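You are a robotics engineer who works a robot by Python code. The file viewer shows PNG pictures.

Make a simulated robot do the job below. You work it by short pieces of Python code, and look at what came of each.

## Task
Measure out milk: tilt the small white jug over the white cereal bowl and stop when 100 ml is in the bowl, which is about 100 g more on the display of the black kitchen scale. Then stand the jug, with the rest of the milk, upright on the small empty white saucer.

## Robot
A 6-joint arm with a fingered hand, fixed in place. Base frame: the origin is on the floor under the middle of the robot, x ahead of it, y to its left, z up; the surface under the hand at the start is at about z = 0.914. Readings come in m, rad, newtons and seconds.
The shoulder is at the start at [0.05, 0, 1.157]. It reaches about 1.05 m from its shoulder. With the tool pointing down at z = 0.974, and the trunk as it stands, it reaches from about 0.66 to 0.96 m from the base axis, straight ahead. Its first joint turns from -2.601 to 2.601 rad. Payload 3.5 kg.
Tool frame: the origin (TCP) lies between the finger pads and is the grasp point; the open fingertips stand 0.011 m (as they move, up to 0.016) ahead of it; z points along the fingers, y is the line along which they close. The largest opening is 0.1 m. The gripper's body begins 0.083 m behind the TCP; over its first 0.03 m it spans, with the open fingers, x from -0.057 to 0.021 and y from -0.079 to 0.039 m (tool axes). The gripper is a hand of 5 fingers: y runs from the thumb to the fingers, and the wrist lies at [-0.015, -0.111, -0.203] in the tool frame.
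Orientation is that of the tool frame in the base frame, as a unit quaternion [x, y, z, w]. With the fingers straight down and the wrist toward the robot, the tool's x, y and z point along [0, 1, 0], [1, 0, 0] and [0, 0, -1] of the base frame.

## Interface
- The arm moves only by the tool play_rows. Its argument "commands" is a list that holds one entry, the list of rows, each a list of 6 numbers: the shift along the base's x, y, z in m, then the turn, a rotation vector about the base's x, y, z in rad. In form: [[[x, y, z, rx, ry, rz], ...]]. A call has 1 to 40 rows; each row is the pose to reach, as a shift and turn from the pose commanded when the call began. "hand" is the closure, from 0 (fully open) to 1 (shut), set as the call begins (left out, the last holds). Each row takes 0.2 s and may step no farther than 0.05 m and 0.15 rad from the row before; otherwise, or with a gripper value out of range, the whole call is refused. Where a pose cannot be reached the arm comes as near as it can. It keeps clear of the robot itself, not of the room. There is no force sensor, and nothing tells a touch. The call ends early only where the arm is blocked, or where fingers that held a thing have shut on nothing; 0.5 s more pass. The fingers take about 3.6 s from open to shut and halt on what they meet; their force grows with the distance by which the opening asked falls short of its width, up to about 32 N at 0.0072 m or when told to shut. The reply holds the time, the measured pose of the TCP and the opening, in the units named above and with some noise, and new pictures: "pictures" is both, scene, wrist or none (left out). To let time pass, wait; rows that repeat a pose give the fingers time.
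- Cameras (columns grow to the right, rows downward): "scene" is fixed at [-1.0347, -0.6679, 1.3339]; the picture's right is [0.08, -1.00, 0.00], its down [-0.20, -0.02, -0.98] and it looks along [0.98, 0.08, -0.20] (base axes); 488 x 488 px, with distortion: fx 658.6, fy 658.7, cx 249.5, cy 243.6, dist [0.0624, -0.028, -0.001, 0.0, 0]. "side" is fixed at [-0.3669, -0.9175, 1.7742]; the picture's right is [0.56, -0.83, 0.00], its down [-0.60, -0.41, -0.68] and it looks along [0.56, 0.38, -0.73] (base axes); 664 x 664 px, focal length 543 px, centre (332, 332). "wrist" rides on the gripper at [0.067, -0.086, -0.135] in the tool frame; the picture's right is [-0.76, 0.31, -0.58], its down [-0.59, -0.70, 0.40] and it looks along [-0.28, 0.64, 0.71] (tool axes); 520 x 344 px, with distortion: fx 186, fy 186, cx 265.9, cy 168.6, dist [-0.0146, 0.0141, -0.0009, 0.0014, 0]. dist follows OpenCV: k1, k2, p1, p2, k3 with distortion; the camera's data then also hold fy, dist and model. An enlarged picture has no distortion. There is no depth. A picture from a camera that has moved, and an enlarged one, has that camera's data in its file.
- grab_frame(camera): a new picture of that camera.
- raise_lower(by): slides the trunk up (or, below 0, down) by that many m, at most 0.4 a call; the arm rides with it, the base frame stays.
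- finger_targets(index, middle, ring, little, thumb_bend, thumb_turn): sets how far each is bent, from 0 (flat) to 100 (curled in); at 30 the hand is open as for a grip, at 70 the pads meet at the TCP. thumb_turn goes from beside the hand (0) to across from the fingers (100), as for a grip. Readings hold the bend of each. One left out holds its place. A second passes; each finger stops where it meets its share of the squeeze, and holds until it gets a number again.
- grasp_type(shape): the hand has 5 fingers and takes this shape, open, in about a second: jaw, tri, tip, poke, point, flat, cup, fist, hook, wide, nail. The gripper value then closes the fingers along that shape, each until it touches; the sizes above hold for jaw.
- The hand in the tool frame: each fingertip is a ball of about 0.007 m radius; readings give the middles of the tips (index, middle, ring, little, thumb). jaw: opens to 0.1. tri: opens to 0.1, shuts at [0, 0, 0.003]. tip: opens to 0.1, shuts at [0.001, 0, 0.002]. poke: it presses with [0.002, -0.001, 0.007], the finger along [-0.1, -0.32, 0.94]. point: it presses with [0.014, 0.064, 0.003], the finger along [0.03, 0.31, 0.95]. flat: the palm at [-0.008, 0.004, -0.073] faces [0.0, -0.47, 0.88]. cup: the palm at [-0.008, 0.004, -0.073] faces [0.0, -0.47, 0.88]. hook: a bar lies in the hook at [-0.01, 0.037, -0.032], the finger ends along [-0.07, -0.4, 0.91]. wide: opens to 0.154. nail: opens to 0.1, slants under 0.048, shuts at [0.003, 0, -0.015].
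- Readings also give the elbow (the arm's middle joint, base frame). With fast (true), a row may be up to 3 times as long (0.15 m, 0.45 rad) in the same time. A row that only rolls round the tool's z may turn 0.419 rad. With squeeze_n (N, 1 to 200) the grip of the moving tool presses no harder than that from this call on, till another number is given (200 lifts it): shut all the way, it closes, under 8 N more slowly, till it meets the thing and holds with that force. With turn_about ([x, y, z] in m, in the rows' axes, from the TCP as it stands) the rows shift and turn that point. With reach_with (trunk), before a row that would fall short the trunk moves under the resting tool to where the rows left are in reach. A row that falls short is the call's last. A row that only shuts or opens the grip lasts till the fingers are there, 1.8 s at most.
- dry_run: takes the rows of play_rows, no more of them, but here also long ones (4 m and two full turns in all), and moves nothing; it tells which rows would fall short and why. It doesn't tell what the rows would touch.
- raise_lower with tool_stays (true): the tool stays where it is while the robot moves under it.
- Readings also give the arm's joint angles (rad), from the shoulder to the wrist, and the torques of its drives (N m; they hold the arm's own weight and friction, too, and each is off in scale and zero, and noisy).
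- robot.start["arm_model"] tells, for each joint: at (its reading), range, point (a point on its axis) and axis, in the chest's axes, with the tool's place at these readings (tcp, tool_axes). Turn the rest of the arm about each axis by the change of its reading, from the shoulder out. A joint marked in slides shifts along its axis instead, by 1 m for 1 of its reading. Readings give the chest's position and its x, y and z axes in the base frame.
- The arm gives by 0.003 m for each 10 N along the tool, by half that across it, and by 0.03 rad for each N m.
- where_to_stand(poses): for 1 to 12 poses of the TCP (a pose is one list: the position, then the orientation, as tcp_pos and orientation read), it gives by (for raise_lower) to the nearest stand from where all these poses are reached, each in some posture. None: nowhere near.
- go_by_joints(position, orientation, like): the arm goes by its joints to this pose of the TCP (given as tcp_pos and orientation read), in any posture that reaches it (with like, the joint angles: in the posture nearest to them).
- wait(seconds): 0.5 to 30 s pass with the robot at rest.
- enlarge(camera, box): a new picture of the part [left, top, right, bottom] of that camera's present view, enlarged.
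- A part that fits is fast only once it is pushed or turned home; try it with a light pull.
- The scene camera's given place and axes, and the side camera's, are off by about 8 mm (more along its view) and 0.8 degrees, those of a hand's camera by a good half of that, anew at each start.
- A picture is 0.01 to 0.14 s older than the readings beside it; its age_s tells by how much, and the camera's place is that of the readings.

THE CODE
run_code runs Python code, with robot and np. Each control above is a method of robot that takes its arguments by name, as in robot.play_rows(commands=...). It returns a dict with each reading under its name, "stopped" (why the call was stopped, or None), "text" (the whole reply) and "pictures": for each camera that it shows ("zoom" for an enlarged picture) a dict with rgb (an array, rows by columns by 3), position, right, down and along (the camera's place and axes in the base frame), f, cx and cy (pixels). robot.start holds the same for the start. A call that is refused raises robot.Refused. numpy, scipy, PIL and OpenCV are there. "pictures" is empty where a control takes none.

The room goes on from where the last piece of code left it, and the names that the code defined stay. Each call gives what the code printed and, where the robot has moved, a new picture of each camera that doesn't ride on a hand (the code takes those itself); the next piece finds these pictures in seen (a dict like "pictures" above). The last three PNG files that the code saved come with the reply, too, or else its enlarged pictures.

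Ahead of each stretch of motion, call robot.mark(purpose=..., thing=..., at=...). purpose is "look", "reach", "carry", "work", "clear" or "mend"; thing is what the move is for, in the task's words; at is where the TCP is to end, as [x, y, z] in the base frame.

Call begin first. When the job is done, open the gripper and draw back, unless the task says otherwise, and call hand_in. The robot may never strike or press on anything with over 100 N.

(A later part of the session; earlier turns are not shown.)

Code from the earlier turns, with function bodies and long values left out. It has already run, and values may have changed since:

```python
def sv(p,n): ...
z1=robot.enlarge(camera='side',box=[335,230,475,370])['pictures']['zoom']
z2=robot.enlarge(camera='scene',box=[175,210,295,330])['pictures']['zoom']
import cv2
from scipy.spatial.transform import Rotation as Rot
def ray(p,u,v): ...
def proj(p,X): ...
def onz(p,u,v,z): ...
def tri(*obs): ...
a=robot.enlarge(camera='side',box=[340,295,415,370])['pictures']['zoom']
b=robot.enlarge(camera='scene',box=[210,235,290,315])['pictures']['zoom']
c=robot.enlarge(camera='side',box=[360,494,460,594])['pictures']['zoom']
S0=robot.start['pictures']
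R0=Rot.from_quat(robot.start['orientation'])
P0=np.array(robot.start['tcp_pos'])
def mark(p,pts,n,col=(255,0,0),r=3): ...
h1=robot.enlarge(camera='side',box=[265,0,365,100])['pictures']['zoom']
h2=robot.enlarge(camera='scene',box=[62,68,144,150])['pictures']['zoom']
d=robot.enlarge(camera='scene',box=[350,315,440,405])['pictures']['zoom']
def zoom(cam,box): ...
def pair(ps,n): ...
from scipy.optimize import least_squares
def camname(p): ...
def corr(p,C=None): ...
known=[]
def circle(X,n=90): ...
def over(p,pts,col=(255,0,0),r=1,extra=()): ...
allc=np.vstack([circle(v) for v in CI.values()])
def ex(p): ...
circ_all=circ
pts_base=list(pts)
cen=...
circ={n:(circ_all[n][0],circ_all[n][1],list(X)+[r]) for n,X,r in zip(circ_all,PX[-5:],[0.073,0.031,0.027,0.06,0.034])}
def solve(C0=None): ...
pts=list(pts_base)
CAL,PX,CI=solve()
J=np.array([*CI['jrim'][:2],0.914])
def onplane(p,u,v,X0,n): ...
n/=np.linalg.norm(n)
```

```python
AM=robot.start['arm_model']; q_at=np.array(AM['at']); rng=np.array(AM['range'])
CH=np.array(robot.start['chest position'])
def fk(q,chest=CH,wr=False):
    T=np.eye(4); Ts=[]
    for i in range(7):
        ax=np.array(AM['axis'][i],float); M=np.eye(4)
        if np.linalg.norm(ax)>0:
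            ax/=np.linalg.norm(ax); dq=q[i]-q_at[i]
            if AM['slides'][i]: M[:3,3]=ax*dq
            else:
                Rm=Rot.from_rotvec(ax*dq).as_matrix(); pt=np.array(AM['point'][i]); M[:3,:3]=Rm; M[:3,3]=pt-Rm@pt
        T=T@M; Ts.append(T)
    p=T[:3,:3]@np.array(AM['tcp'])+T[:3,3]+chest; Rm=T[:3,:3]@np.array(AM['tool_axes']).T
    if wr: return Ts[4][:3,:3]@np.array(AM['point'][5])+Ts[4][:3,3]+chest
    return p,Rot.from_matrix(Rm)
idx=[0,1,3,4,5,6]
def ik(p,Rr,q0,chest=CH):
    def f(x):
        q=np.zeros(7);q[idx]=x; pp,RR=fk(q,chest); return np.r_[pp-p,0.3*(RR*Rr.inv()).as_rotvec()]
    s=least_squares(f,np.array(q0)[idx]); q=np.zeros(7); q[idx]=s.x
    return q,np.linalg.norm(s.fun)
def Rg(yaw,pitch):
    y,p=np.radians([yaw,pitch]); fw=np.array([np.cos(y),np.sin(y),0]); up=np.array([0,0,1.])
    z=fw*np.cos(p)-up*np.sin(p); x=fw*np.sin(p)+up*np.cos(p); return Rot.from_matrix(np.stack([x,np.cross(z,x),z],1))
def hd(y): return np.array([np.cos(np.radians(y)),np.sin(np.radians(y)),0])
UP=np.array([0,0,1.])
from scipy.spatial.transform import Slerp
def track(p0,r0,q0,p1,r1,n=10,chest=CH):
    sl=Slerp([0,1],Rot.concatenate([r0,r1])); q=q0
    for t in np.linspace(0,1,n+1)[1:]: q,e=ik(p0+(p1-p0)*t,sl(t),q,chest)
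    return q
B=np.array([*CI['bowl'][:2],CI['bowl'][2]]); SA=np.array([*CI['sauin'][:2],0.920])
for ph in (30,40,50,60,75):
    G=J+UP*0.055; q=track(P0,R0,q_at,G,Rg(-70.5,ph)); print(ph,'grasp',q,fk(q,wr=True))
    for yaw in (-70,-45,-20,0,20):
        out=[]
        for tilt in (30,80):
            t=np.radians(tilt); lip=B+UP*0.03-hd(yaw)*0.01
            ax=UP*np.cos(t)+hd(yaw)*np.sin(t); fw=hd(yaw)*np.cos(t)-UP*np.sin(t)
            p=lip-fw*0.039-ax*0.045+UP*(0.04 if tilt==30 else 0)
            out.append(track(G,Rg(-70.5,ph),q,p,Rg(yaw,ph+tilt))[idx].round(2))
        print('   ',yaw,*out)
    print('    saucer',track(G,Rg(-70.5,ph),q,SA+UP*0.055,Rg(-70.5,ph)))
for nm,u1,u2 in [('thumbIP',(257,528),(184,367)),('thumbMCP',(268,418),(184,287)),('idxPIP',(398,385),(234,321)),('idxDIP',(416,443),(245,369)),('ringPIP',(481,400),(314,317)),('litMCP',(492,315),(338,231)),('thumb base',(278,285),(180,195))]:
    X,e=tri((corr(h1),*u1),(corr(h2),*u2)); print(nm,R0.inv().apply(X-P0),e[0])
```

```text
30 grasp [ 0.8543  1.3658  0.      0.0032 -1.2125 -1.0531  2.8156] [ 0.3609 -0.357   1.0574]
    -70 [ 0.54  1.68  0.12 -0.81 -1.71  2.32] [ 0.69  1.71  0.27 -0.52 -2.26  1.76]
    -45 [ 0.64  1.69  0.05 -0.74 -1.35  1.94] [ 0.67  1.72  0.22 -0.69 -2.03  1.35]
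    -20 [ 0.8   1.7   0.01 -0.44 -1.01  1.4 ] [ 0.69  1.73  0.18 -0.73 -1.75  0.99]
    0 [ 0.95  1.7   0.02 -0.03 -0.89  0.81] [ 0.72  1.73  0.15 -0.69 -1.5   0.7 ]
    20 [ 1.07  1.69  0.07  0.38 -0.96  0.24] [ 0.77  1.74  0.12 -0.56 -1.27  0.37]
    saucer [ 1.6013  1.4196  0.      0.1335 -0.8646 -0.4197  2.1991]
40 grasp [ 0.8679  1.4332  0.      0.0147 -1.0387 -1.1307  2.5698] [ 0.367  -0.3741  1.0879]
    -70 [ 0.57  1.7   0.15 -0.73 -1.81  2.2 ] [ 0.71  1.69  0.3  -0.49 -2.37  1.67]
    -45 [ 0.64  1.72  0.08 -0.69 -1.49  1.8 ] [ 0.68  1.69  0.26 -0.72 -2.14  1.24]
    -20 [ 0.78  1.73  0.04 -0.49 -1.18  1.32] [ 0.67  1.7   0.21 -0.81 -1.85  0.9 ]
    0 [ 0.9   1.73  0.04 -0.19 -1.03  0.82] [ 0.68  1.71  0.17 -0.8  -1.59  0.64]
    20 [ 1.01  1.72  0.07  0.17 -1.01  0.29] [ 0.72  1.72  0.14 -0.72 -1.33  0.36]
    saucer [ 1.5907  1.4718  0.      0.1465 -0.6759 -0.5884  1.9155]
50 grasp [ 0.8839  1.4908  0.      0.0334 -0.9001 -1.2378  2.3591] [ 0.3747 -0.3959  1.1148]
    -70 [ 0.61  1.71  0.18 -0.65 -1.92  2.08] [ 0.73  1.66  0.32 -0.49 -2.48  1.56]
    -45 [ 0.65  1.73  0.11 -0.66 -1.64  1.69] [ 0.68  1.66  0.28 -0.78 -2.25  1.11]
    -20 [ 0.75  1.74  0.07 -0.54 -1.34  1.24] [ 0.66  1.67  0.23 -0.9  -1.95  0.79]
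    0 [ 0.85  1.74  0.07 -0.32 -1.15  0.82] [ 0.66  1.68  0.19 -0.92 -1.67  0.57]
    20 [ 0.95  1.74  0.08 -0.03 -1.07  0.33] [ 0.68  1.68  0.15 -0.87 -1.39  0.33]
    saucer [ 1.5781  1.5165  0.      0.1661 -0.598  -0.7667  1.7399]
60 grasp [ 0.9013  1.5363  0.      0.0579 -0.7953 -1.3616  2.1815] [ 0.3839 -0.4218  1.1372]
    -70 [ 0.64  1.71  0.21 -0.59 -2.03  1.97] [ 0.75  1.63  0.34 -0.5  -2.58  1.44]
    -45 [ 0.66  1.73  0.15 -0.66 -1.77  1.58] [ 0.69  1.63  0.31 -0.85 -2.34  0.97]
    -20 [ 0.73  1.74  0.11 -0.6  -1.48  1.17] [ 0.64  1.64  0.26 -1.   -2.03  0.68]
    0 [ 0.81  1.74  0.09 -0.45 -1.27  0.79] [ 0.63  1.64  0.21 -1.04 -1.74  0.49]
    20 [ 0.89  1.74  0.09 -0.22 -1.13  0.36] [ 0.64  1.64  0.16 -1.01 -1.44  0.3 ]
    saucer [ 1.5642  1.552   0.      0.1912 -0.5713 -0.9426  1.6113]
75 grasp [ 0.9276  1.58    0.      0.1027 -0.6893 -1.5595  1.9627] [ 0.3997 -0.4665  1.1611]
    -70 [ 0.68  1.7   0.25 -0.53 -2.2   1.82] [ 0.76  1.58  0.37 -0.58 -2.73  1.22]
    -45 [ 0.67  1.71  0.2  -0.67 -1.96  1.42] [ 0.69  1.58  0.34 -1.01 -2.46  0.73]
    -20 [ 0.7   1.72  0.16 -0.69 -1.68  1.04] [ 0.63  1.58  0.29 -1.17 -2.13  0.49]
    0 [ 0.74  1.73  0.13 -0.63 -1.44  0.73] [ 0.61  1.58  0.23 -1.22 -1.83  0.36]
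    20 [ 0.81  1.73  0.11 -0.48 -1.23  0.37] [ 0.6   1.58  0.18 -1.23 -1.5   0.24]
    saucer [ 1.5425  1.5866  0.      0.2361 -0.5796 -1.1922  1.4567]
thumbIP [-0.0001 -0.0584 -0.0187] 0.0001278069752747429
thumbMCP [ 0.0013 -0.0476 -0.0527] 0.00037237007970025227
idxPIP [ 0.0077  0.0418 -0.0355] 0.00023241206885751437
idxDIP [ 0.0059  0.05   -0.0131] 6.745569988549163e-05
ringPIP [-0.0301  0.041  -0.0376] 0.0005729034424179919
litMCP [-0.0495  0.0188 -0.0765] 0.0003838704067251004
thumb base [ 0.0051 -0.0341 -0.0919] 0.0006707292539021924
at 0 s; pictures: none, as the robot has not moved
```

```python
prof_z=np.array([0,0.0015,0.017,0.033,0.040,0.05,0.06,0.075,0.089,0.0998]); prof_r=np.array([0.027,0.028,0.033,0.0372,0.0371,0.0355,0.0333,0.030,0.030,0.0307])
# milk level: far edge of surface on inner wall
for uv in [(363,203),(305,218),(440,217),(480,250)]:
    o,dd=ray(corr(a),*uv)
    for t in np.arange(1.0,1.2,0.0002):
        X=o+dd*t-J
        if X[2]<0.095 and np.hypot(*X[:2])>np.interp(X[2],prof_z,prof_r)-0.003: print(uv,X); break
g=np.mgrid[-0.04:0.04:0.001,-0.04:0.04:0.001,0.005:0.0998:0.001].reshape(3,-1).T+0.0005
g=g[np.hypot(g[:,0],g[:,1])<np.interp(g[:,2],prof_z,prof_r)-0.003]
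for lv in (0.066,0.07,0.074): print(lv,(g[:,2]<lv).sum()/1000)
def vol(tilt):
    t=np.radians(tilt); hgt=lambda s,z:-s*np.sin(t)+z*np.cos(t)
    return (hgt(g[:,0],g[:,2])<hgt(0.036,0.0995)).sum()/1000,(hgt(g[:,0],g[:,2])<max(hgt(0.036,0.0995),hgt(0.027,0.078))).sum()/1000,(hgt(g[:,0],g[:,2])<hgt(0.028,0.0995)).sum()/1000
for t in range(30,95,5): print(t,vol(t))
YG=-70.5; PH=40
RG=Rg(YG,PH); G=J+UP*0.058+hd(YG)*0.003-RG.apply([0,0,0.0065]); PRE=G+UP*0.075
qpre=track(P0,R0,q_at,PRE,RG); print(G,qpre)
def ease(n,a=0.3):
    t=(np.arange(n*20)+0.5)/(n*20); v=np.minimum(1,np.minimum(t,1-t)/a); v=0.5-0.5*np.cos(np.pi*v); s=np.cumsum(v); return (s/s[-1])[19::20]
cmd=[P0.copy(),R0]
def rows_of(poses):
    return [[float(x) for x in np.r_[p-cmd[0],(r*cmd[1].inv()).as_rotvec()]] for p,r in poses]
def steps(poses):
    L=[tuple(cmd)]+list(poses)
    return max(np.linalg.norm(L[i+1][0]-L[i][0]) for i in range(len(poses))),max((L[i+1][1]*L[i][1].inv()).magnitude() for i in range(len(poses)))
qs,_=ik(P0,R0,q_at)
poses=[]
for s in ease(28,0.25):
    p,r=fk(qs+(qpre-qs)*s); p=p+UP*0.03*np.sin(np.pi*s**1.5); poses.append((p,r))
print(steps(poses))
q=qs
for p,r in poses[::3]:
    q,_=ik(p,r,q); print(p,q[idx],fk(q,wr=True))
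print(robot.dry_run(commands=[rows_of(poses)])['text'])
```

```text
(363, 203) [0.0212 0.0172 0.0739]
(305, 218) [0.0092 0.0256 0.0743]
(440, 217) [0.0274 0.0002 0.0737]
(480, 250) [ 0.0251 -0.0118  0.0715]
0.066 189.656
0.07 199.888
0.074 209.52
30 (np.float64(219.696), np.float64(219.696), np.float64(230.844))
35 (np.float64(208.028), np.float64(208.028), np.float64(222.22))
40 (np.float64(193.442), np.float64(193.442), np.float64(211.52))
45 (np.float64(175.144), np.float64(175.144), np.float64(197.886))
50 (np.float64(153.214), np.float64(153.214), np.float64(180.514))
55 (np.float64(128.1), np.float64(128.1), np.float64(159.724))
60 (np.float64(99.824), np.float64(99.824), np.float64(134.958))
65 (np.float64(72.812), np.float64(72.812), np.float64(107.882))
70 (np.float64(48.392), np.float64(52.728), np.float64(81.312))
75 (np.float64(27.9), np.float64(38.43), np.float64(57.14))
80 (np.float64(11.738), np.float64(25.718), np.float64(35.574))
85 (np.float64(1.65), np.float64(14.954), np.float64(17.494))
90 (np.float64(0.0), np.float64(6.592), np.float64(4.758))
[ 0.3165 -0.565   0.9762] [ 0.8665  1.6001  0.      0.0083 -0.9799 -1.221   2.4176]
(np.float64(0.03266082910636152), 0.1541798948922858)
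[ 0.7411 -0.1146  1.2392] [ 0.2191  2.0202  0.1793  0.132  -1.3872 -0.1979] [ 0.6299 -0.1294  1.4422]
[ 0.7337 -0.1399  1.2247] [ 0.2467  2.0035  0.1723  0.0844 -1.3813 -0.086 ] [ 0.6245 -0.145   1.4293]
[ 0.7069 -0.2118  1.1888] [ 0.3265  1.9598  0.1533 -0.0525 -1.3689  0.2358] [ 0.6053 -0.1883  1.3959]
[ 0.6652 -0.2929  1.1557] [ 0.4191  1.9144  0.1315 -0.2104 -1.3593  0.6051] [ 0.5762 -0.2346  1.3617]
[ 0.6115 -0.3695  1.1297] [ 0.5117  1.8706  0.1088 -0.367  -1.3496  0.9692] [ 0.5407 -0.2757  1.3296]
[ 0.5459 -0.4387  1.1081] [ 0.6042  1.822   0.0842 -0.5226 -1.3331  1.3312] [ 0.5    -0.3108  1.296 ]
[ 0.4701 -0.4969  1.0879] [ 0.6968  1.7607  0.0576 -0.679  -1.3037  1.6988] [ 0.4551 -0.3391  1.2572]
[ 0.388  -0.5406  1.0676] [ 0.7888  1.681   0.0303 -0.839  -1.2612  2.0799] [ 0.4077 -0.3601  1.2119]
[ 0.3283 -0.5618  1.0537] [ 0.8537  1.614   0.0118 -0.9563 -1.2275  2.3611] [ 0.3732 -0.3706  1.177 ]
[ 0.3165 -0.565   1.0512] [ 0.8665  1.6001  0.0083 -0.9799 -1.221   2.4176] [ 0.3663 -0.3722  1.1701]
every row is in reach
fingertips at the last pose, as now bent (base frame): [[0.267, -0.587, 1.056], [0.262, -0.581, 1.041], [0.258, -0.567, 1.03], [0.253, -0.542, 1.032], [0.373, -0.548, 1.05]]
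at 0 s; pictures: scene, side
```

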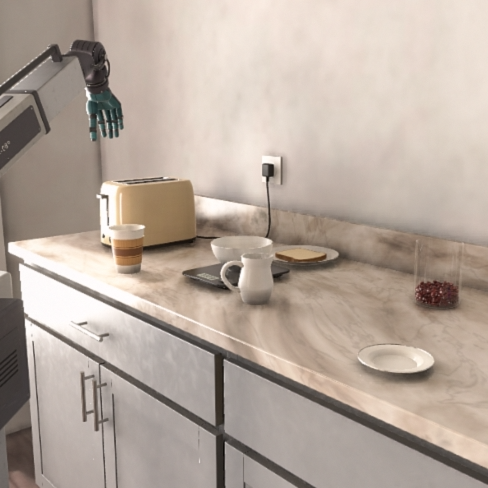

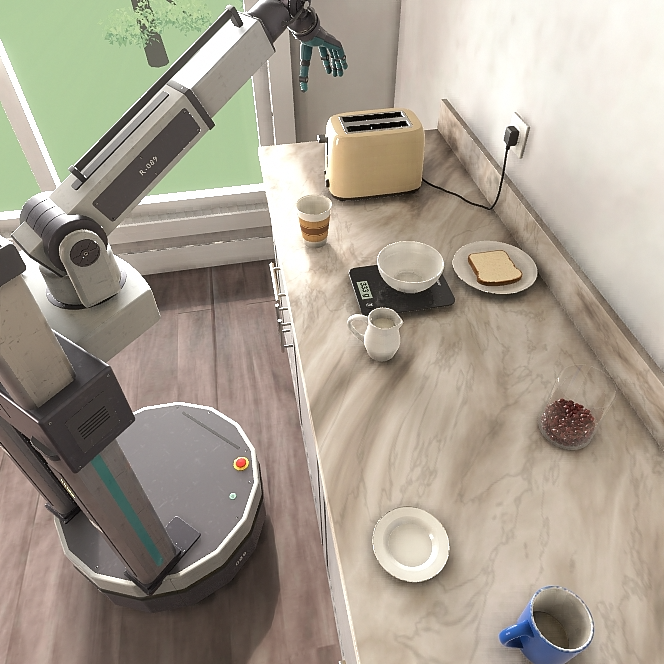

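```python
def play(poses,**k):
    r=robot.play_rows(commands=[rows_of(poses)],**k)
    cmd[0],cmd[1]=poses[-1][0].copy(),poses[-1][1]
    global last; last=r
    e=np.array(r['tcp_pos'])-cmd[0]; er=(Rot.from_quat(r['orientation'])*cmd[1].inv()).as_rotvec()
    print('t',r['t'],'stopped',r['stopped'],'tcp',r['tcp_pos'],'err',e,er,'open',r['opening'])
    return r
poses=[]
for s in ease(30,0.25):
    p,r=fk(qs+(qpre-qs)*s); p=p+UP*0.045*np.sin(np.pi*s**1.7); poses.append((p,r))
poses[-1]=(PRE,RG)
print(steps(poses))
robot.mark(purpose='reach',thing='small white jug',at=[float(x) for x in G])
r=play(poses,hand=0.0,pictures='wrist'); print(r['text'])
def tipsof(r): return np.array(r['tcp_pos'])+Rot.from_quat(r['orientation']).apply(r['fingertips'])
tips1=tipsof(r); r1=r
g1=zoom('side',[325,255,435,365]); g2=zoom('scene',[200,200,310,310]); w3=r['pictures']['wrist']
allc=np.vstack([circle(v) for v in CI.values()])
pair([over(g1,tips1,r=3),over(g2,tips1,r=3)],'o1.png')
w4=zoom('wrist',[100,90,340,290])
pair([over(w3,allc),over(w4,allc)],'o2.png')
```

```text
(np.float64(0.03030534880301687), 0.1442683702291899)
t 7.0 stopped None tcp [0.3168, -0.5658, 1.051] err [ 0.0003 -0.0008 -0.0002] [ 0.0046 -0.001   0.0055] open 0.0999
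t: 7.0
tcp_pos: [0.3168, -0.5658, 1.051]
orientation: [0.742, -0.522, 0.345, 0.241]
opening: 0.0999
shape: jaw
bend: [30.0, 30.0, 30.0, 30.0, 30.0, 98.0]
fingertips: [[0.0061, 0.0548, 0.0006], [-0.0106, 0.0571, 0.0047], [-0.0285, 0.0574, 0.0], [-0.0424, 0.0532, -0.0206], [-0.0001, -0.0578, 0.0031]]
joint angles: [0.866, 1.6, 0.0, 0.01, -0.976, -1.22, 2.412]
joint torques: [0.62, 14.28, 0.91, 0.85, -1.05, 0.12, 0.13]
elbow: [0.302, -0.2977, 1.1658]
joints allow a turn about the tool's z of: [1.047, 0.0]
trunk travel left (down, up): [-0.652, 0.058]
chest position: [-0.0017, -0.0002, 1.1574]
chest axes: [[1.0, 0.0, 0.0012], [0.0, 1.0, 0.0003], [-0.0012, -0.0003, 1.0]]
at 7 s; pictures: scene, side, o1.png, o2.png
```

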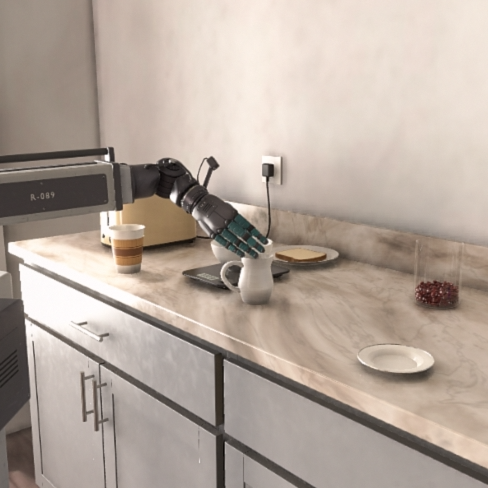

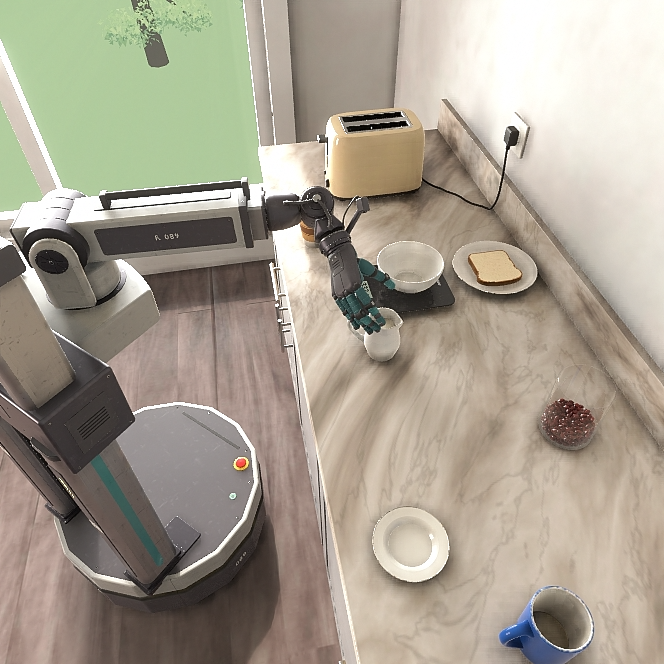

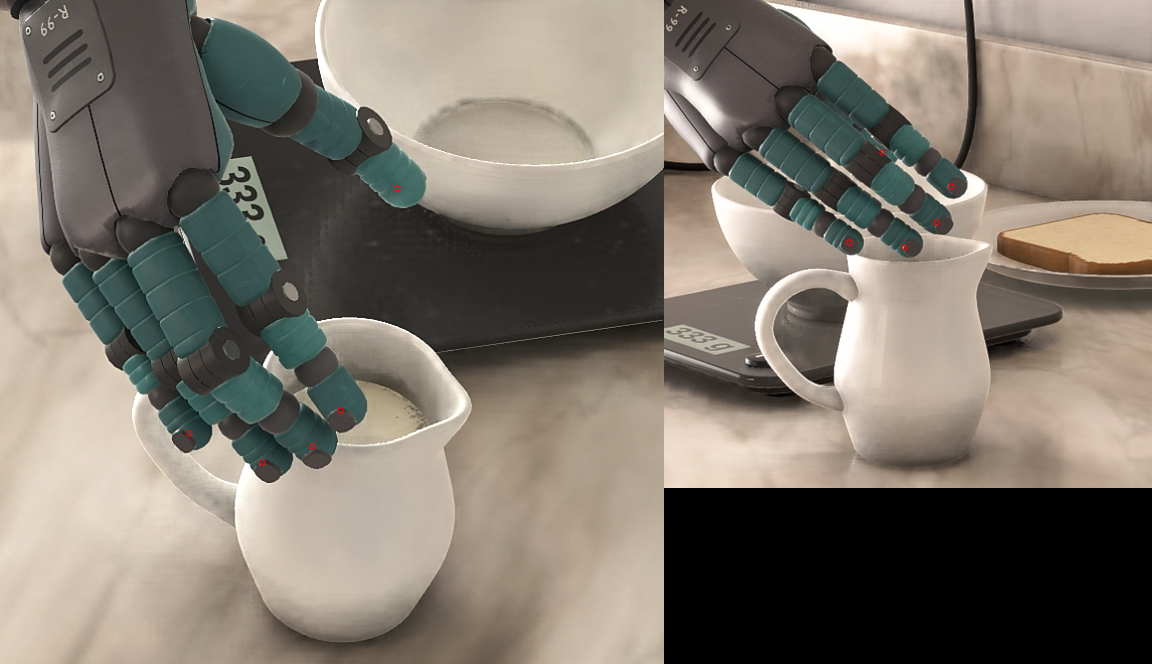

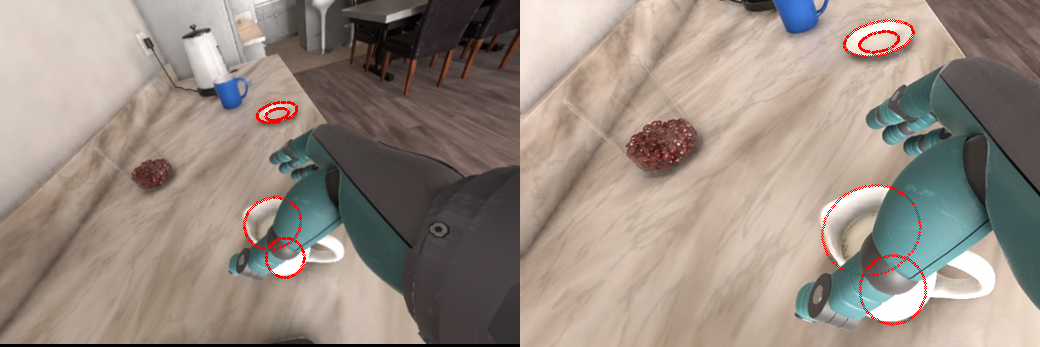

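```python
def line(p1,r1,n,a=0.4):
    sl=Slerp([0,1],Rot.concatenate([cmd[1],r1])); p0=cmd[0].copy()
    return [(p0+(p1-p0)*s,sl(min(1,s))) for s in ease(n,a)]
poses=line(G,RG,7)
dr=robot.dry_run(commands=[rows_of(poses)])['text']; print(dr)
assert 'every row is in reach' in dr
r=play(poses)
assert r['stopped'] is None
g3=zoom('scene',[200,215,300,315])
r=play([(G,RG)],hand=1.0,squeeze_n=30,pictures='wrist'); print(r['text'])
g1=zoom('side',[325,270,425,370]); g2=zoom('scene',[200,215,300,315]); w4=zoom('wrist',[190,120,370,280])
jc=np.vstack([circle(CI['jrim']),circle(CI['jbase'])])
pair([over(g1,jc),over(g2,jc)],'o1.png'); pair([over(g3,jc),over(w4,jc)],'o2.png')
```

```text
every row is in reach
fingertips at the last pose, as now bent (base frame): [[0.267, -0.587, 0.981], [0.262, -0.581, 0.966], [0.258, -0.567, 0.955], [0.253, -0.542, 0.957], [0.373, -0.548, 0.975]]
t 8.7 stopped None tcp [0.3168, -0.5657, 0.976] err [ 0.0003 -0.0007 -0.0002] [ 0.0027 -0.0007  0.0038] open 0.0999
t 11.6 stopped None tcp [0.3169, -0.5679, 0.9755] err [ 0.0004 -0.0029 -0.0007] [0.0031 0.     0.0048] open 0.06
t: 11.6
tcp_pos: [0.3169, -0.5679, 0.9755]
orientation: [0.742, -0.522, 0.345, 0.242]
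opening: 0.06
shape: jaw
bend: [46.0, 43.0, 44.0, 49.0, 48.0, 99.0]
fingertips: [[0.0055, 0.0379, 0.0031], [-0.01, 0.0413, 0.0039], [-0.0282, 0.0403, 0.0002], [-0.043, 0.0363, -0.0133], [0.0014, -0.036, 0.0031]]
joint angles: [0.867, 1.445, 0.0, 0.014, -1.03, -1.134, 2.552]
joint torques: [1.49, 13.3, 0.53, -3.56, -0.68, 0.13, -0.07]
elbow: [0.3005, -0.2971, 1.1096]
joints allow a turn about the tool's z of: [0.873, -0.175]
trunk travel left (down, up): [-0.652, 0.058]
chest position: [-0.0019, -0.0001, 1.1574]
chest axes: [[1.0, 0.0, 0.0014], [0.0, 1.0, 0.0002], [-0.0014, -0.0002, 1.0]]
at 12 s; pictures: scene, side, o1.png, o2.png
```

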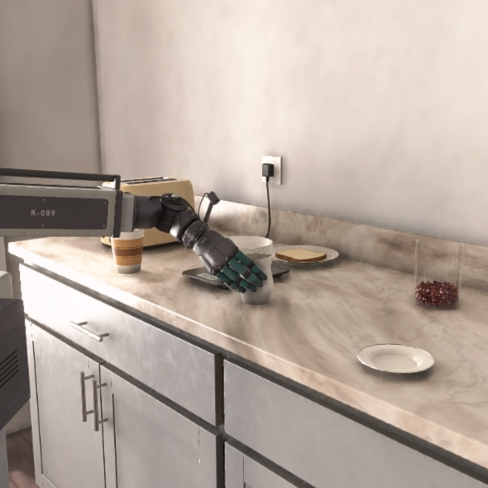

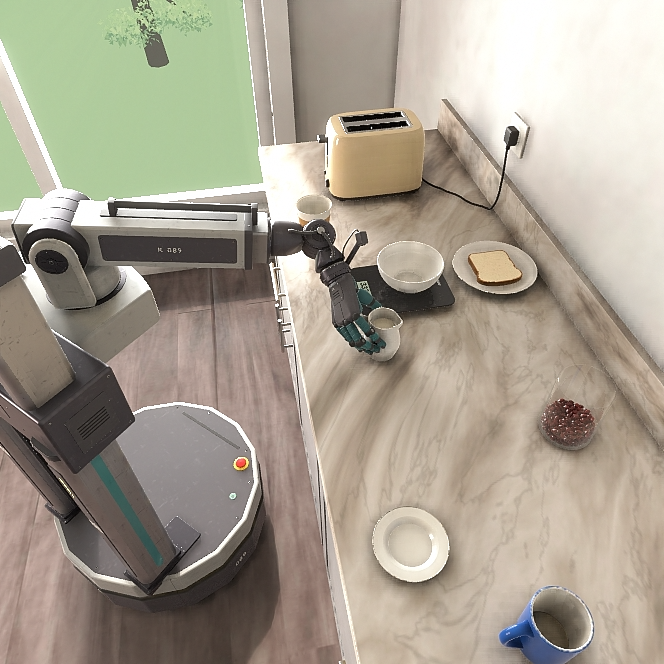

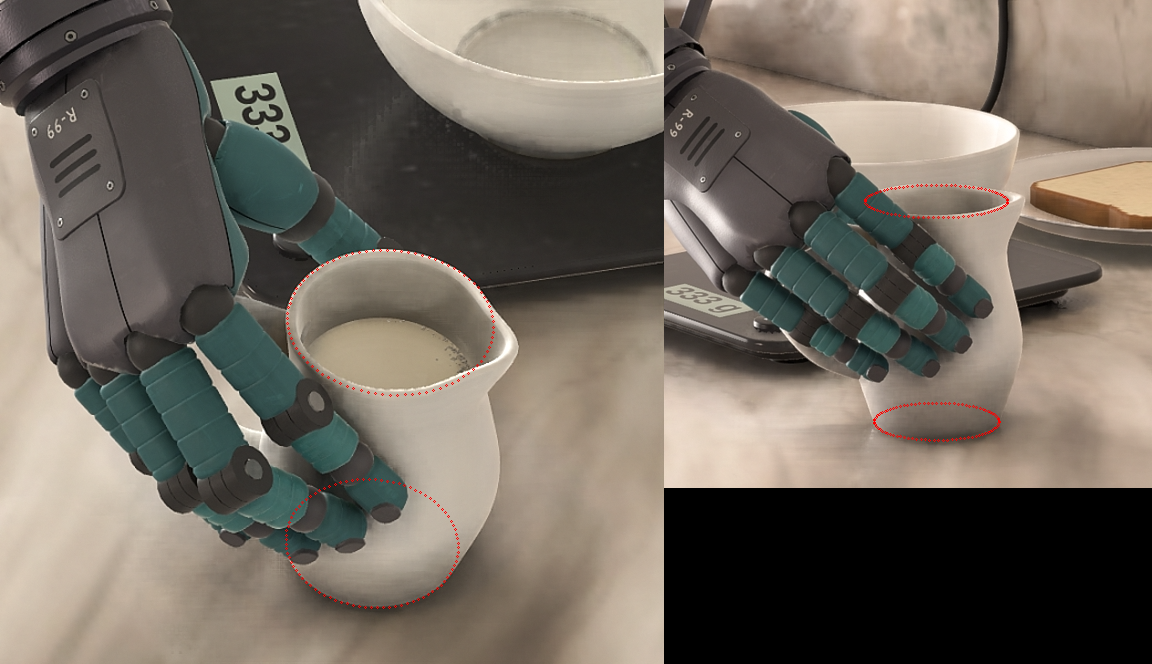

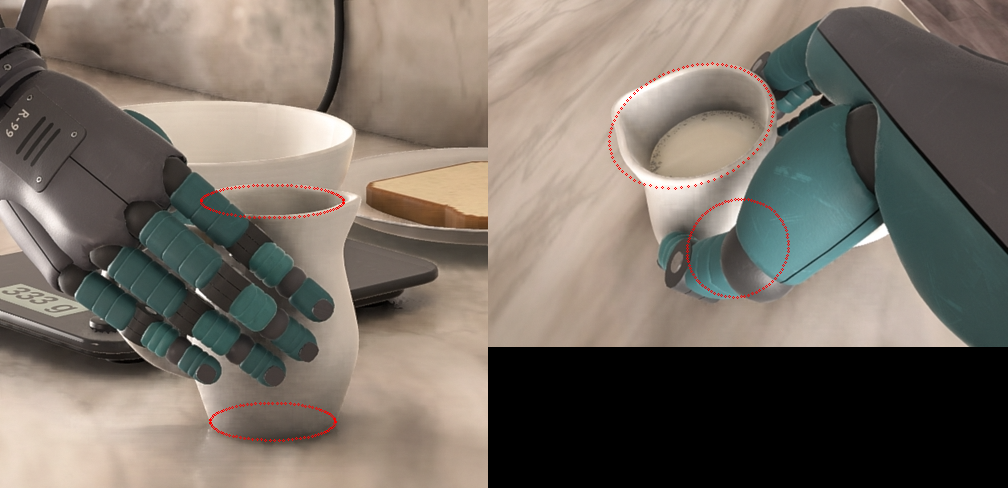

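```python
rg=r; wg=w4
Pm=np.array(r['tcp_pos']); Rm=Rot.from_quat(r['orientation'])
RJ0=Rot.from_euler('z',-71.0,degrees=True)
TJ=[Rm.inv().apply(J-Pm),Rm.inv()*RJ0]   # jug frame in tool frame
LIP=np.array([0.039,0,0.0995])
def jugpose(r):
    Rr=Rot.from_quat(r['orientation']); return np.array(r['tcp_pos'])+Rr.apply(TJ[0]),Rr*TJ[1]
def tool_for(pj,rj):
    Rr=rj*TJ[1].inv(); return pj-Rr.apply(TJ[0]),Rr
jm=np.vstack([circle([0,0,0.0998,0.0307],60),circle([0,0,0.0007,0.0273],40),LIP])
def jugpts(r):
    pj,rj=jugpose(r); return pj+rj.apply(jm)
def pourpose(yaw,tilt,lip):
    rj=Rot.from_euler('ZY',[yaw,tilt],degrees=True); return tool_for(lip-rj.apply(LIP),rj)
YP=-35
lip0=B-hd(YP)*0.02+UP*0.085
robot.mark(purpose='carry',thing='small white jug',at=[float(x) for x in pourpose(YP,25,lip0)[0]])
r=play(line(G+UP*0.035+np.array([0.001,-0.003,0]),RG,5),pictures='wrist'); print(r['bend'],r['joint torques'])
g1=zoom('side',[325,260,425,360]); g2=zoom('scene',[200,205,300,305]); w4=zoom('wrist',[190,120,370,280])
pair([over(g1,jugpts(r)),over(g2,jugpts(r))],'o1.png'); pair([over(wg,jugpts(rg)),over(w4,jugpts(r))],'o2.png')
```

```text
t 12.9 stopped None tcp [0.3182, -0.5689, 1.0128] err [ 0.0007 -0.0009  0.0016] [ 0.0048 -0.0022  0.003 ] open 0.0587
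[46.0, 43.0, 44.0, 49.0, 49.0, 100.0] [1.34, 15.8, 0.79, -2.35, -1.77, 0.42, 0.13]
at 13 s; pictures: scene, side, o1.png, o2.png
```

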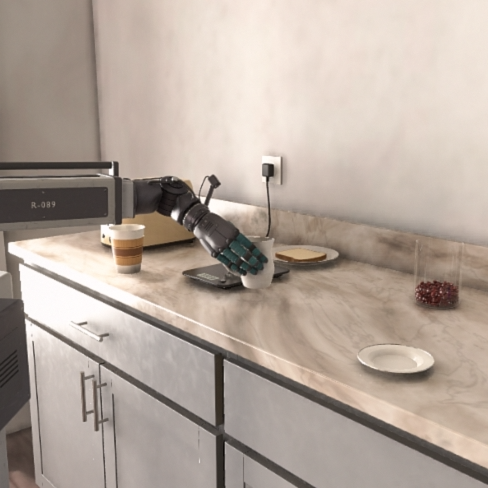

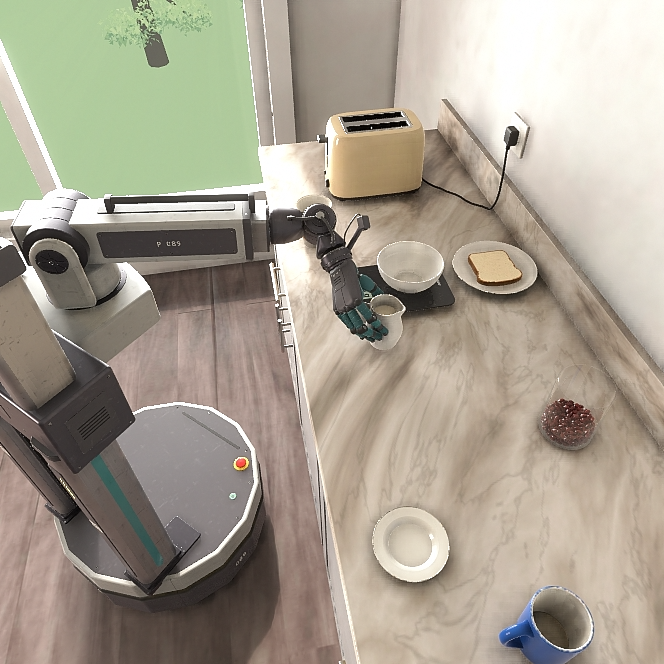

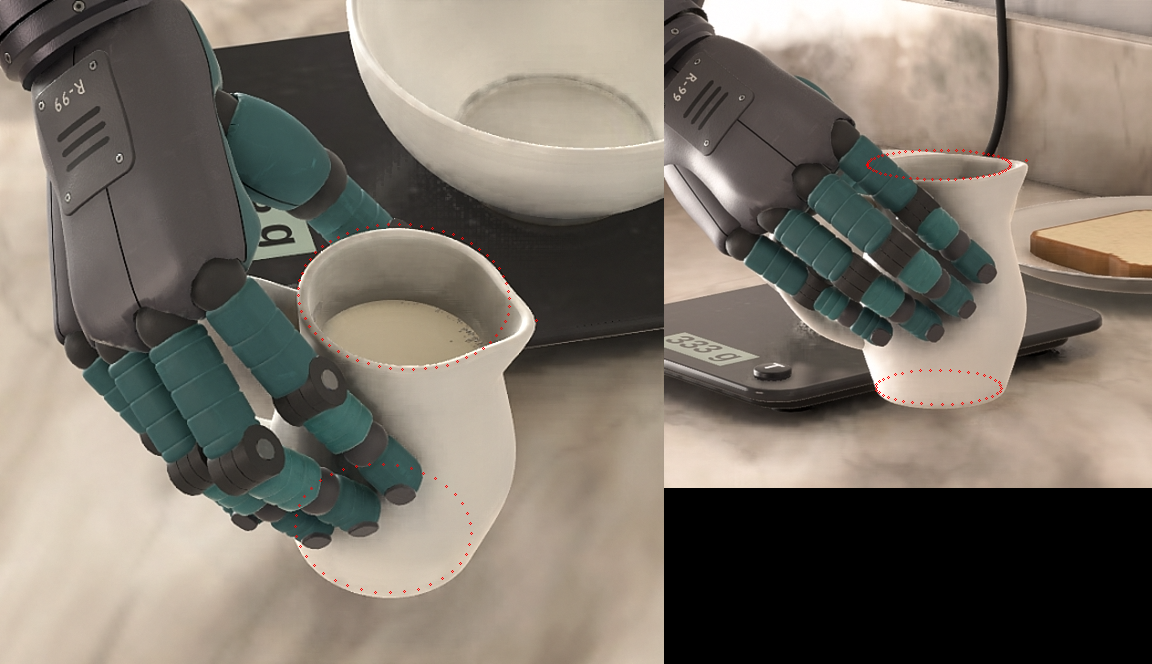

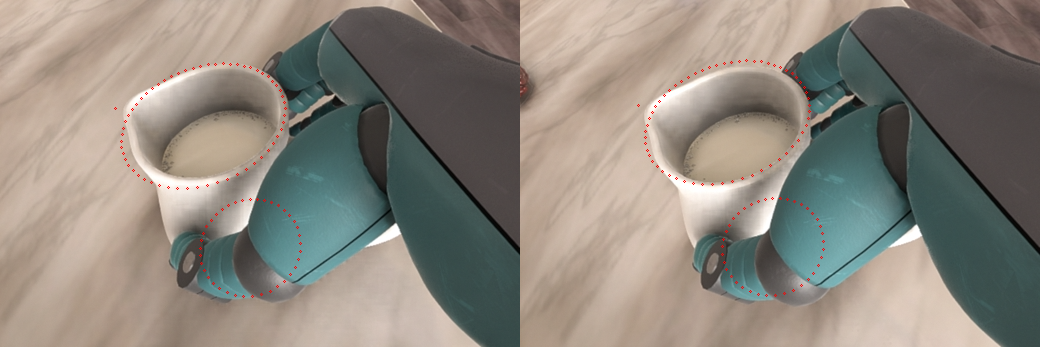

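```python
TJ[0]=TJ[0]+Rm.inv().apply(hd(-71)*0.0008-UP*0.0012)
zz=np.linspace(0,0.0998,40)
jsurf=np.vstack([circle([0,0,z,np.interp(z,prof_z,prof_r)],60) for z in zz]+[circle([0,0,0,r_],30) for r_ in (0.007,0.014,0.021)]+[[LIP]]+[[[-x/1000,0,z/1000] for x,z in [(40,25),(50,29),(60,37),(70,50),(77,64),(73,78),(65,88),(50,93)]]])
ft=np.array(r['fingertips'])
hand=[(f,0.008) for f in ft]+[((0,-0.044,-0.017),0.012),((0,-0.04,-0.05),0.012),((0.005,-0.037,-0.07),0.015),((0.008,0.035,-0.035),0.011),((-0.011,0.04,-0.035),0.011),((-0.03,0.036,-0.037),0.011),((-0.046,0.034,-0.048),0.01),((-0.05,0.019,-0.076),0.012),((0,0.015,-0.085),0.025),((-0.03,0.01,-0.09),0.028),((-0.015,-0.03,-0.12),0.045),((-0.015,-0.07,-0.16),0.04),((-0.015,-0.111,-0.203),0.045)]
hp=np.array([h[0] for h in hand]); hr=np.array([h[1] for h in hand])
bowlpts=np.vstack([circle([B[0],B[1],B[2]-dz,r_],180) for dz,r_ in [(0,0.0746),(0,0.071),(0.01,0.074),(0.02,0.071),(0.03,0.066)]])
from scipy.spatial import cKDTree
bt=cKDTree(bowlpts)
def clear(p,Rr):
    pj=p+Rr.apply(TJ[0]); rj=Rr*TJ[1]; X=pj+rj.apply(jsurf); H=p+Rr.apply(hp)
    return bt.query(X)[0].min(),(bt.query(H)[0]-hr).min(),X[:,2].min()
DC=PX[2:6]
def vis(p,Rr,cam):
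    pj=p+Rr.apply(TJ[0]); rj=Rr*TJ[1]; X=np.vstack([pj+rj.apply(jsurf),p+Rr.apply(hp)]); rad=np.r_[np.full(len(jsurf),0.002),hr]
    out=[]
    for D in DC:
        u=S0[cam]['position']-D; u=u/np.linalg.norm(u); E=X-D; out.append((np.linalg.norm(E-np.outer(E@u,u),axis=1)-rad).min())
    return np.round(out,3)
def liph(yaw,tilt,back=0.03,cl=0.011):
    for h in np.arange(0.13,0.015,-0.001):
        if min(clear(*pourpose(yaw,tilt,B-hd(yaw)*back+UP*h))[:2])<cl: return h+0.001
    return 0.015
qn=np.array(r['joint angles'])
for yaw in (-45,-35,-25,-10,10):
    for tilt in (25,35,45,55,62,72):
        h=liph(yaw,tilt); ps=pourpose(yaw,tilt,B-hd(yaw)*0.03+UP*h)
        print(yaw,tilt,round(h,3),track(cmd[0],cmd[1],qn,*ps,n=4)[idx].round(2),vis(*ps,'side'),vis(*ps,'scene').min())
```

```text
-45 25 0.093 [ 0.64  1.76  0.05 -0.69 -1.46  1.82] [0.034 0.025 0.062 0.066] 0.071
-45 35 0.073 [ 0.65  1.76  0.08 -0.66 -1.59  1.72] [0.025 0.018 0.057 0.058] 0.057
-45 45 0.057 [ 0.66  1.75  0.12 -0.65 -1.72  1.61] [0.02  0.017 0.057 0.056] 0.05
-45 55 0.043 [ 0.67  1.74  0.15 -0.65 -1.84  1.51] [0.019 0.019 0.058 0.057] 0.049
-45 62 0.034 [ 0.67  1.72  0.18 -0.65 -1.93  1.44] [0.02  0.02  0.059 0.058] 0.05
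-45 72 0.023 [ 0.68  1.7   0.21 -0.68 -2.04  1.33] [0.024 0.023 0.06  0.062] 0.055
-35 25 0.093 [ 0.7   1.77  0.03 -0.62 -1.32  1.63] [0.028 0.017 0.051 0.057] 0.071
-35 35 0.073 [ 0.7   1.76  0.06 -0.61 -1.46  1.54] [0.019 0.008 0.043 0.048] 0.057
-35 45 0.057 [ 0.69  1.75  0.1  -0.63 -1.6   1.44] [0.014 0.003 0.042 0.044] 0.049
-35 55 0.043 [ 0.69  1.74  0.13 -0.65 -1.73  1.35] [0.012 0.005 0.043 0.043] 0.047
-35 62 0.034 [ 0.68  1.73  0.16 -0.67 -1.81  1.28] [0.012 0.006 0.045 0.044] 0.047
-35 72 0.023 [ 0.68  1.7   0.19 -0.71 -1.93  1.18] [0.013 0.01  0.048 0.048] 0.051
-25 25 0.093 [ 0.77  1.77  0.02 -0.5  -1.2   1.42] [0.024 0.011 0.042 0.05 ] 0.07
-25 35 0.073 [ 0.75  1.77  0.05 -0.54 -1.34  1.34] [0.016 0.002 0.033 0.041] 0.058
-25 45 0.057 [ 0.73  1.76  0.08 -0.58 -1.48  1.26] [ 0.013 -0.001  0.028  0.037] 0.051
-25 55 0.043 [ 0.72  1.74  0.12 -0.63 -1.61  1.18] [ 0.014 -0.001  0.028  0.034] 0.048
-25 62 0.034 [ 0.7   1.73  0.14 -0.67 -1.7   1.13] [ 0.013 -0.002  0.029  0.033] 0.048
-25 72 0.023 [ 0.69  1.71  0.18 -0.73 -1.81  1.04] [ 0.012 -0.001  0.033  0.036] 0.052
-10 25 0.093 [ 0.88  1.77  0.02 -0.26 -1.06  1.04] [0.026 0.009 0.034 0.046] 0.073
-10 35 0.072 [ 0.85  1.77  0.04 -0.37 -1.19  1.01] [0.017 0.    0.025 0.037] 0.061
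-10 45 0.057 [ 0.81  1.76  0.07 -0.47 -1.32  0.97] [ 0.013 -0.001  0.023  0.036] 0.056
-10 55 0.043 [ 0.77  1.75  0.1  -0.56 -1.44  0.92] [ 0.012 -0.002  0.019  0.034] 0.054
-10 62 0.034 [ 0.74  1.74  0.12 -0.63 -1.52  0.89] [ 0.012 -0.001  0.017  0.031] 0.054
-10 72 0.023 [ 0.71  1.71  0.15 -0.73 -1.63  0.82] [ 0.014 -0.001  0.018  0.031] 0.058
10 25 0.093 [ 1.02  1.76  0.05  0.12 -1.01  0.49] [0.051 0.03  0.036 0.053] 0.081
10 35 0.072 [ 0.96  1.76  0.06 -0.06 -1.08  0.52] [0.046 0.025 0.026 0.044] 0.071
10 45 0.057 [ 0.91  1.76  0.08 -0.24 -1.16  0.54] [0.044 0.023 0.023 0.04 ] 0.068
10 55 0.043 [ 0.85  1.75  0.09 -0.4  -1.24  0.54] [0.042 0.022 0.02  0.038] 0.068
10 62 0.034 [ 0.81  1.74  0.11 -0.5  -1.3   0.53] [0.042 0.022 0.02  0.038] 0.069
10 72 0.023 [ 0.76  1.72  0.13 -0.65 -1.38  0.52] [0.042 0.022 0.022 0.04 ] 0.073
at 13 s; pictures: none, as the robot has not moved
```

```python
YP=-38
def PP(tilt):
    h=np.interp(tilt,[0,15,25,35,45,55,62,72,85],[0.125,0.108,0.094,0.075,0.059,0.045,0.037,0.027,0.02])
    return pourpose(YP,tilt,B-hd(YP)*0.03+UP*h)
T0=24
p1,R1=PP(T0); p0=cmd[0].copy(); rj0=cmd[1]*TJ[1]; e0=rj0.as_euler('ZYX',degrees=True); print(e0,p1)
poses=[]
for s in ease(15,0.4):
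    rj=Rot.from_euler('ZYX',[e0[0]+(YP-e0[0])*s,e0[1]+(T0-e0[1])*s**2.5,e0[2]*(1-s)],degrees=True)
    p=p0+(p1-p0)*s; p[2]=p0[2]+(p1[2]-p0[2])*(1-(1-s)**2)
    poses.append((p,rj*TJ[1].inv()))
print(steps(poses)); print(np.array([clear(*x) for x in poses]).T)
dr=robot.dry_run(commands=[rows_of(poses+[PP(t) for t in range(30,74,6)])])['text']; print(dr)
assert 'every row is in reach' in dr and min(min(clear(*x)[:2]) for x in poses)>0.008
robot.mark(purpose='carry',thing='small white jug',at=[float(x) for x in p1])
r=play(poses,pictures='wrist'); print(r['bend'],r['joint angles'])
def look(r,ov=True):
    global g1,g2,w4
    g1=zoom('side',[340,200,460,320]); g2=zoom('scene',[178,182,288,292]); w4=zoom('wrist',[170,110,370,290])
    P=np.vstack([jugpts(r),circle(CI['bowl'])]) if ov else np.array([[0,0,0.]])
    pair([over(g1,P),over(g2,P)],'o1.png'); pair([over(w4,P)],'o2.png')
look(r)
```

```text
[-71.2749  -0.1701  -0.0579] [ 0.4565 -0.4687  1.0781]
(np.float64(0.02130852948253172), 0.0943292164717072)
[[0.0969 0.0942 0.0873 0.0761 0.0621 0.0485 0.036  0.0253 0.0169 0.0123 0.011  0.011  0.0114 0.0116 0.0117]
 [0.083  0.0812 0.0775 0.0723 0.0659 0.0599 0.058  0.0591 0.0619 0.0649 0.0668 0.067  0.0654 0.0649 0.0648]
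 [0.9487 0.9509 0.9563 0.9648 0.975  0.985  0.9934 1.     1.0047 1.0077 1.0092 1.0097 1.0099 1.0099 1.0099]]
would fall short: row 5, 6, 7, 8, 9 (row 5: joint 3 at its end (1 is at the shoulder); short by 0.009 m and 0.035 rad; another posture of the arm reaches the last pose; with reach_with the robot looks for a place from which the rows are in reach)
fingertips at the last pose, as now bent (base frame): [[0.44, -0.502, 1.048], [0.425, -0.496, 1.054], [0.415, -0.487, 1.064], [0.411, -0.479, 1.081], [0.481, -0.442, 1.051]]
Traceback (most recent call last):
  File "code16", line 15, in <module>
    assert 'every row is in reach' in dr and min(min(clear(*x)[:2]) for x in poses)>0.008
           ^^^^^^^^^^^^^^^^^^^^^^^^^^^^^^^^^^^^^^^^^^^^^^^^^^^^^^^^^^^^^^^^^^^^^^^^^^^^^^
AssertionError
at 13 s; pictures: scene, side
```

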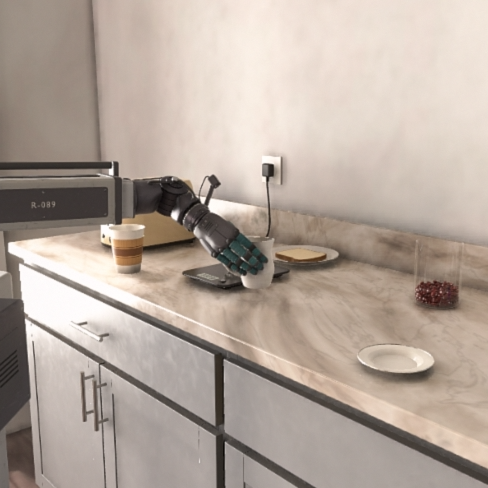

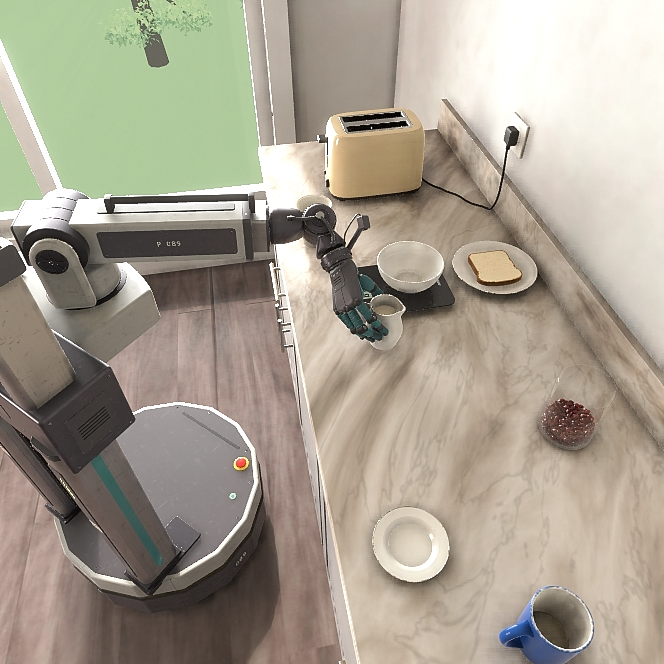

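```python
poses=[]
for s in ease(15,0.4):
    rj=Rot.from_euler('ZYX',[e0[0]+(YP-e0[0])*s**1.3,e0[1]+(T0-e0[1])*s**1.5,e0[2]*(1-s)],degrees=True)
    p=p0+(p1-p0)*s+hd(-50)*0.016*np.sin(np.pi*s)*(1.3-0.6*s); p[2]=p0[2]+(p1[2]-p0[2])*(1-(1-s)**2)+0.016*np.sin(np.pi*s)
    poses.append((p,rj*TJ[1].inv()))
print(steps(poses)); print(np.array([clear(*x) for x in poses]).T)
q=qn;ql=[]
for x in poses: q,_=ik(*x,q); ql.append(q[3])
print(np.array(ql))
dr=robot.dry_run(commands=[rows_of(poses+[PP(t) for t in range(30,74,6)])])['text']; print(dr)
assert 'every row is in reach' in dr and min(min(clear(*x)[:2]) for x in poses)>0.008
robot.mark(purpose='carry',thing='small white jug',at=[float(x) for x in p1])
r=play(poses,pictures='wrist'); print(r['bend'],r['joint angles'])
def look(r,ov=True):
    global g1,g2,w4
    g1=zoom('side',[340,200,460,320]); g2=zoom('scene',[178,182,288,292]); w4=zoom('wrist',[170,110,370,290])
    P=np.vstack([jugpts(r),circle(CI['bowl'])]) if ov else np.array([[0,0,0.]])
    pair([over(g1,P),over(g2,P)],'o1.png'); pair([over(w4,P)],'o2.png')
look(r)
```

```text
(np.float64(0.02362274560559118), 0.09445097791038816)
[[0.0968 0.0935 0.0854 0.0727 0.0586 0.0451 0.0335 0.0253 0.0211 0.0184 0.0157 0.0134 0.0121 0.0117 0.0117]
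 [0.0829 0.0807 0.0761 0.0708 0.0659 0.064  0.0667 0.0708 0.0739 0.0743 0.0726 0.0694 0.0663 0.065  0.0648]
 [0.9489 0.9519 0.9593 0.9707 0.9845 0.9976 1.0077 1.0143 1.0174 1.0174 1.0153 1.0127 1.0108 1.01   1.0099]]
[0.0119 0.0127 0.0143 0.0166 0.0195 0.0222 0.0244 0.0259 0.0272 0.0287 0.0306 0.0327 0.0342 0.0349 0.0351]
every row is in reach
fingertips at the last pose, as now bent (base frame): [[0.44, -0.502, 1.048], [0.425, -0.496, 1.054], [0.415, -0.487, 1.064], [0.411, -0.479, 1.081], [0.481, -0.442, 1.051]]
t 16.1 stopped None tcp [0.4578, -0.4687, 1.0777] err [ 0.0013  0.     -0.0004] [0.0016 0.0035 0.0032] open 0.0572
[47.0, 43.0, 45.0, 51.0, 49.0, 100.0] [0.682, 1.763, 0.0, 0.038, -0.644, -1.349, 1.703]
at 17 s; pictures: scene, side, o1.png, o2.png
```

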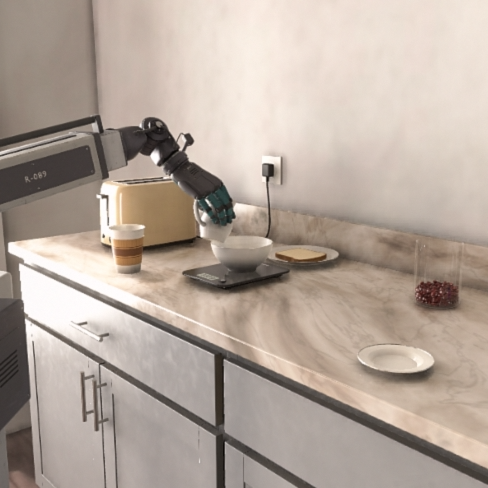

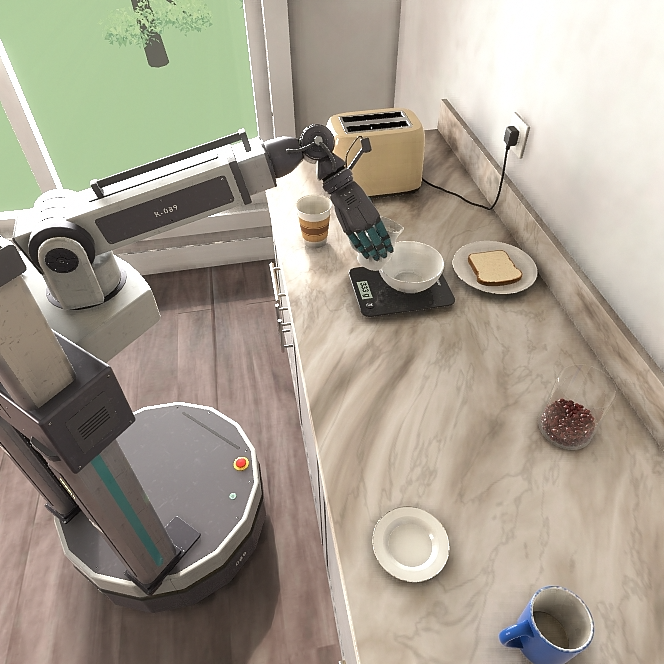

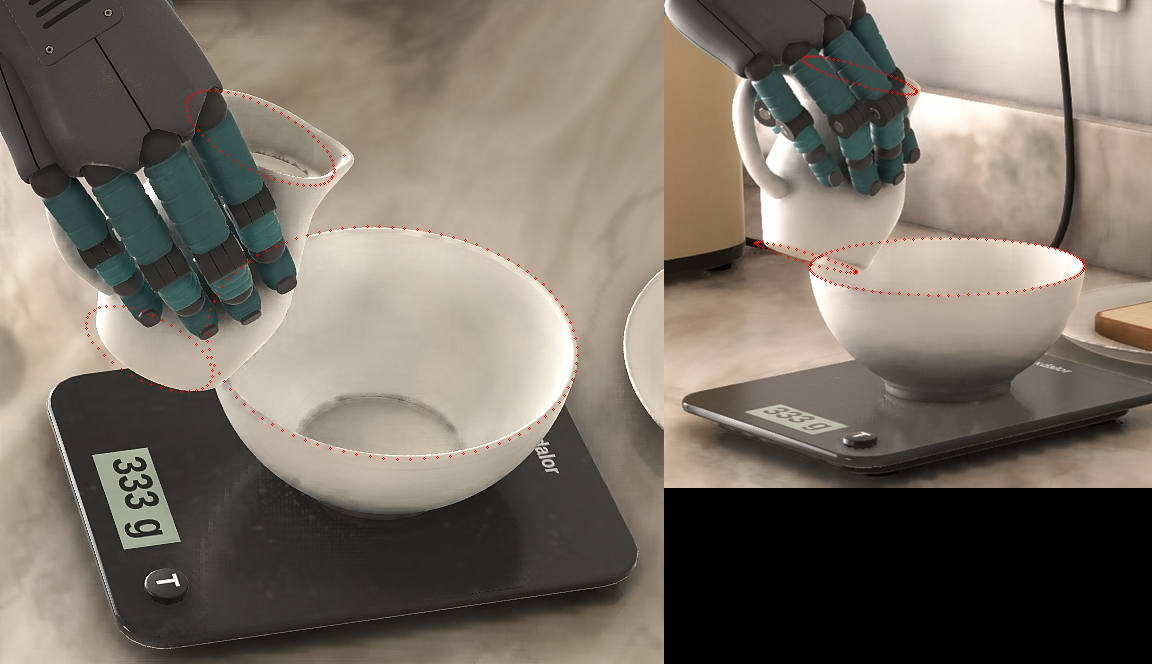

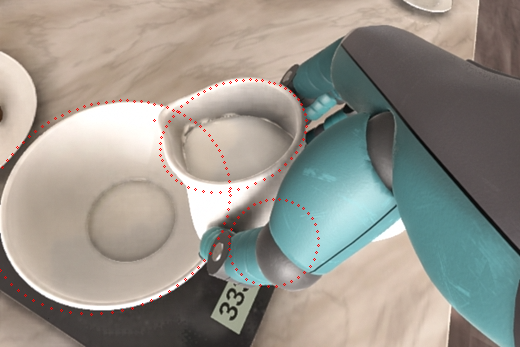

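```python
def PP(tilt):
    h=np.interp(tilt,[0,15,24,35,45,55,62,72,85],[0.125,0.108,0.0954,0.080,0.064,0.050,0.042,0.032,0.025])
    return pourpose(YP,tilt,B-hd(YP)*0.03+UP*h)
TILT=T0
def tilt_to(t,n,a=0.3):
    global TILT
    poses=[PP(TILT+(t-TILT)*s) for s in ease(n,a)]
    r=play(poses); TILT=t; print(r['bend'],r['joint angles']); return r
robot.mark(purpose='work',thing='small white jug: pour milk into the white cereal bowl',at=[float(x) for x in PP(63)[0]])
r=tilt_to(49,13)
look(r)
```

```text
t 19.4 stopped None tcp [0.4551, -0.4688, 1.0652] err [ 0.0008 -0.0018  0.0011] [ 0.0033 -0.004  -0.0028] open 0.0568
[47.0, 43.0, 45.0, 51.0, 49.0, 99.0] [0.681, 1.759, 0.0, 0.119, -0.637, -1.695, 1.45]
at 21 s; pictures: scene, side, o1.png, o2.png
```

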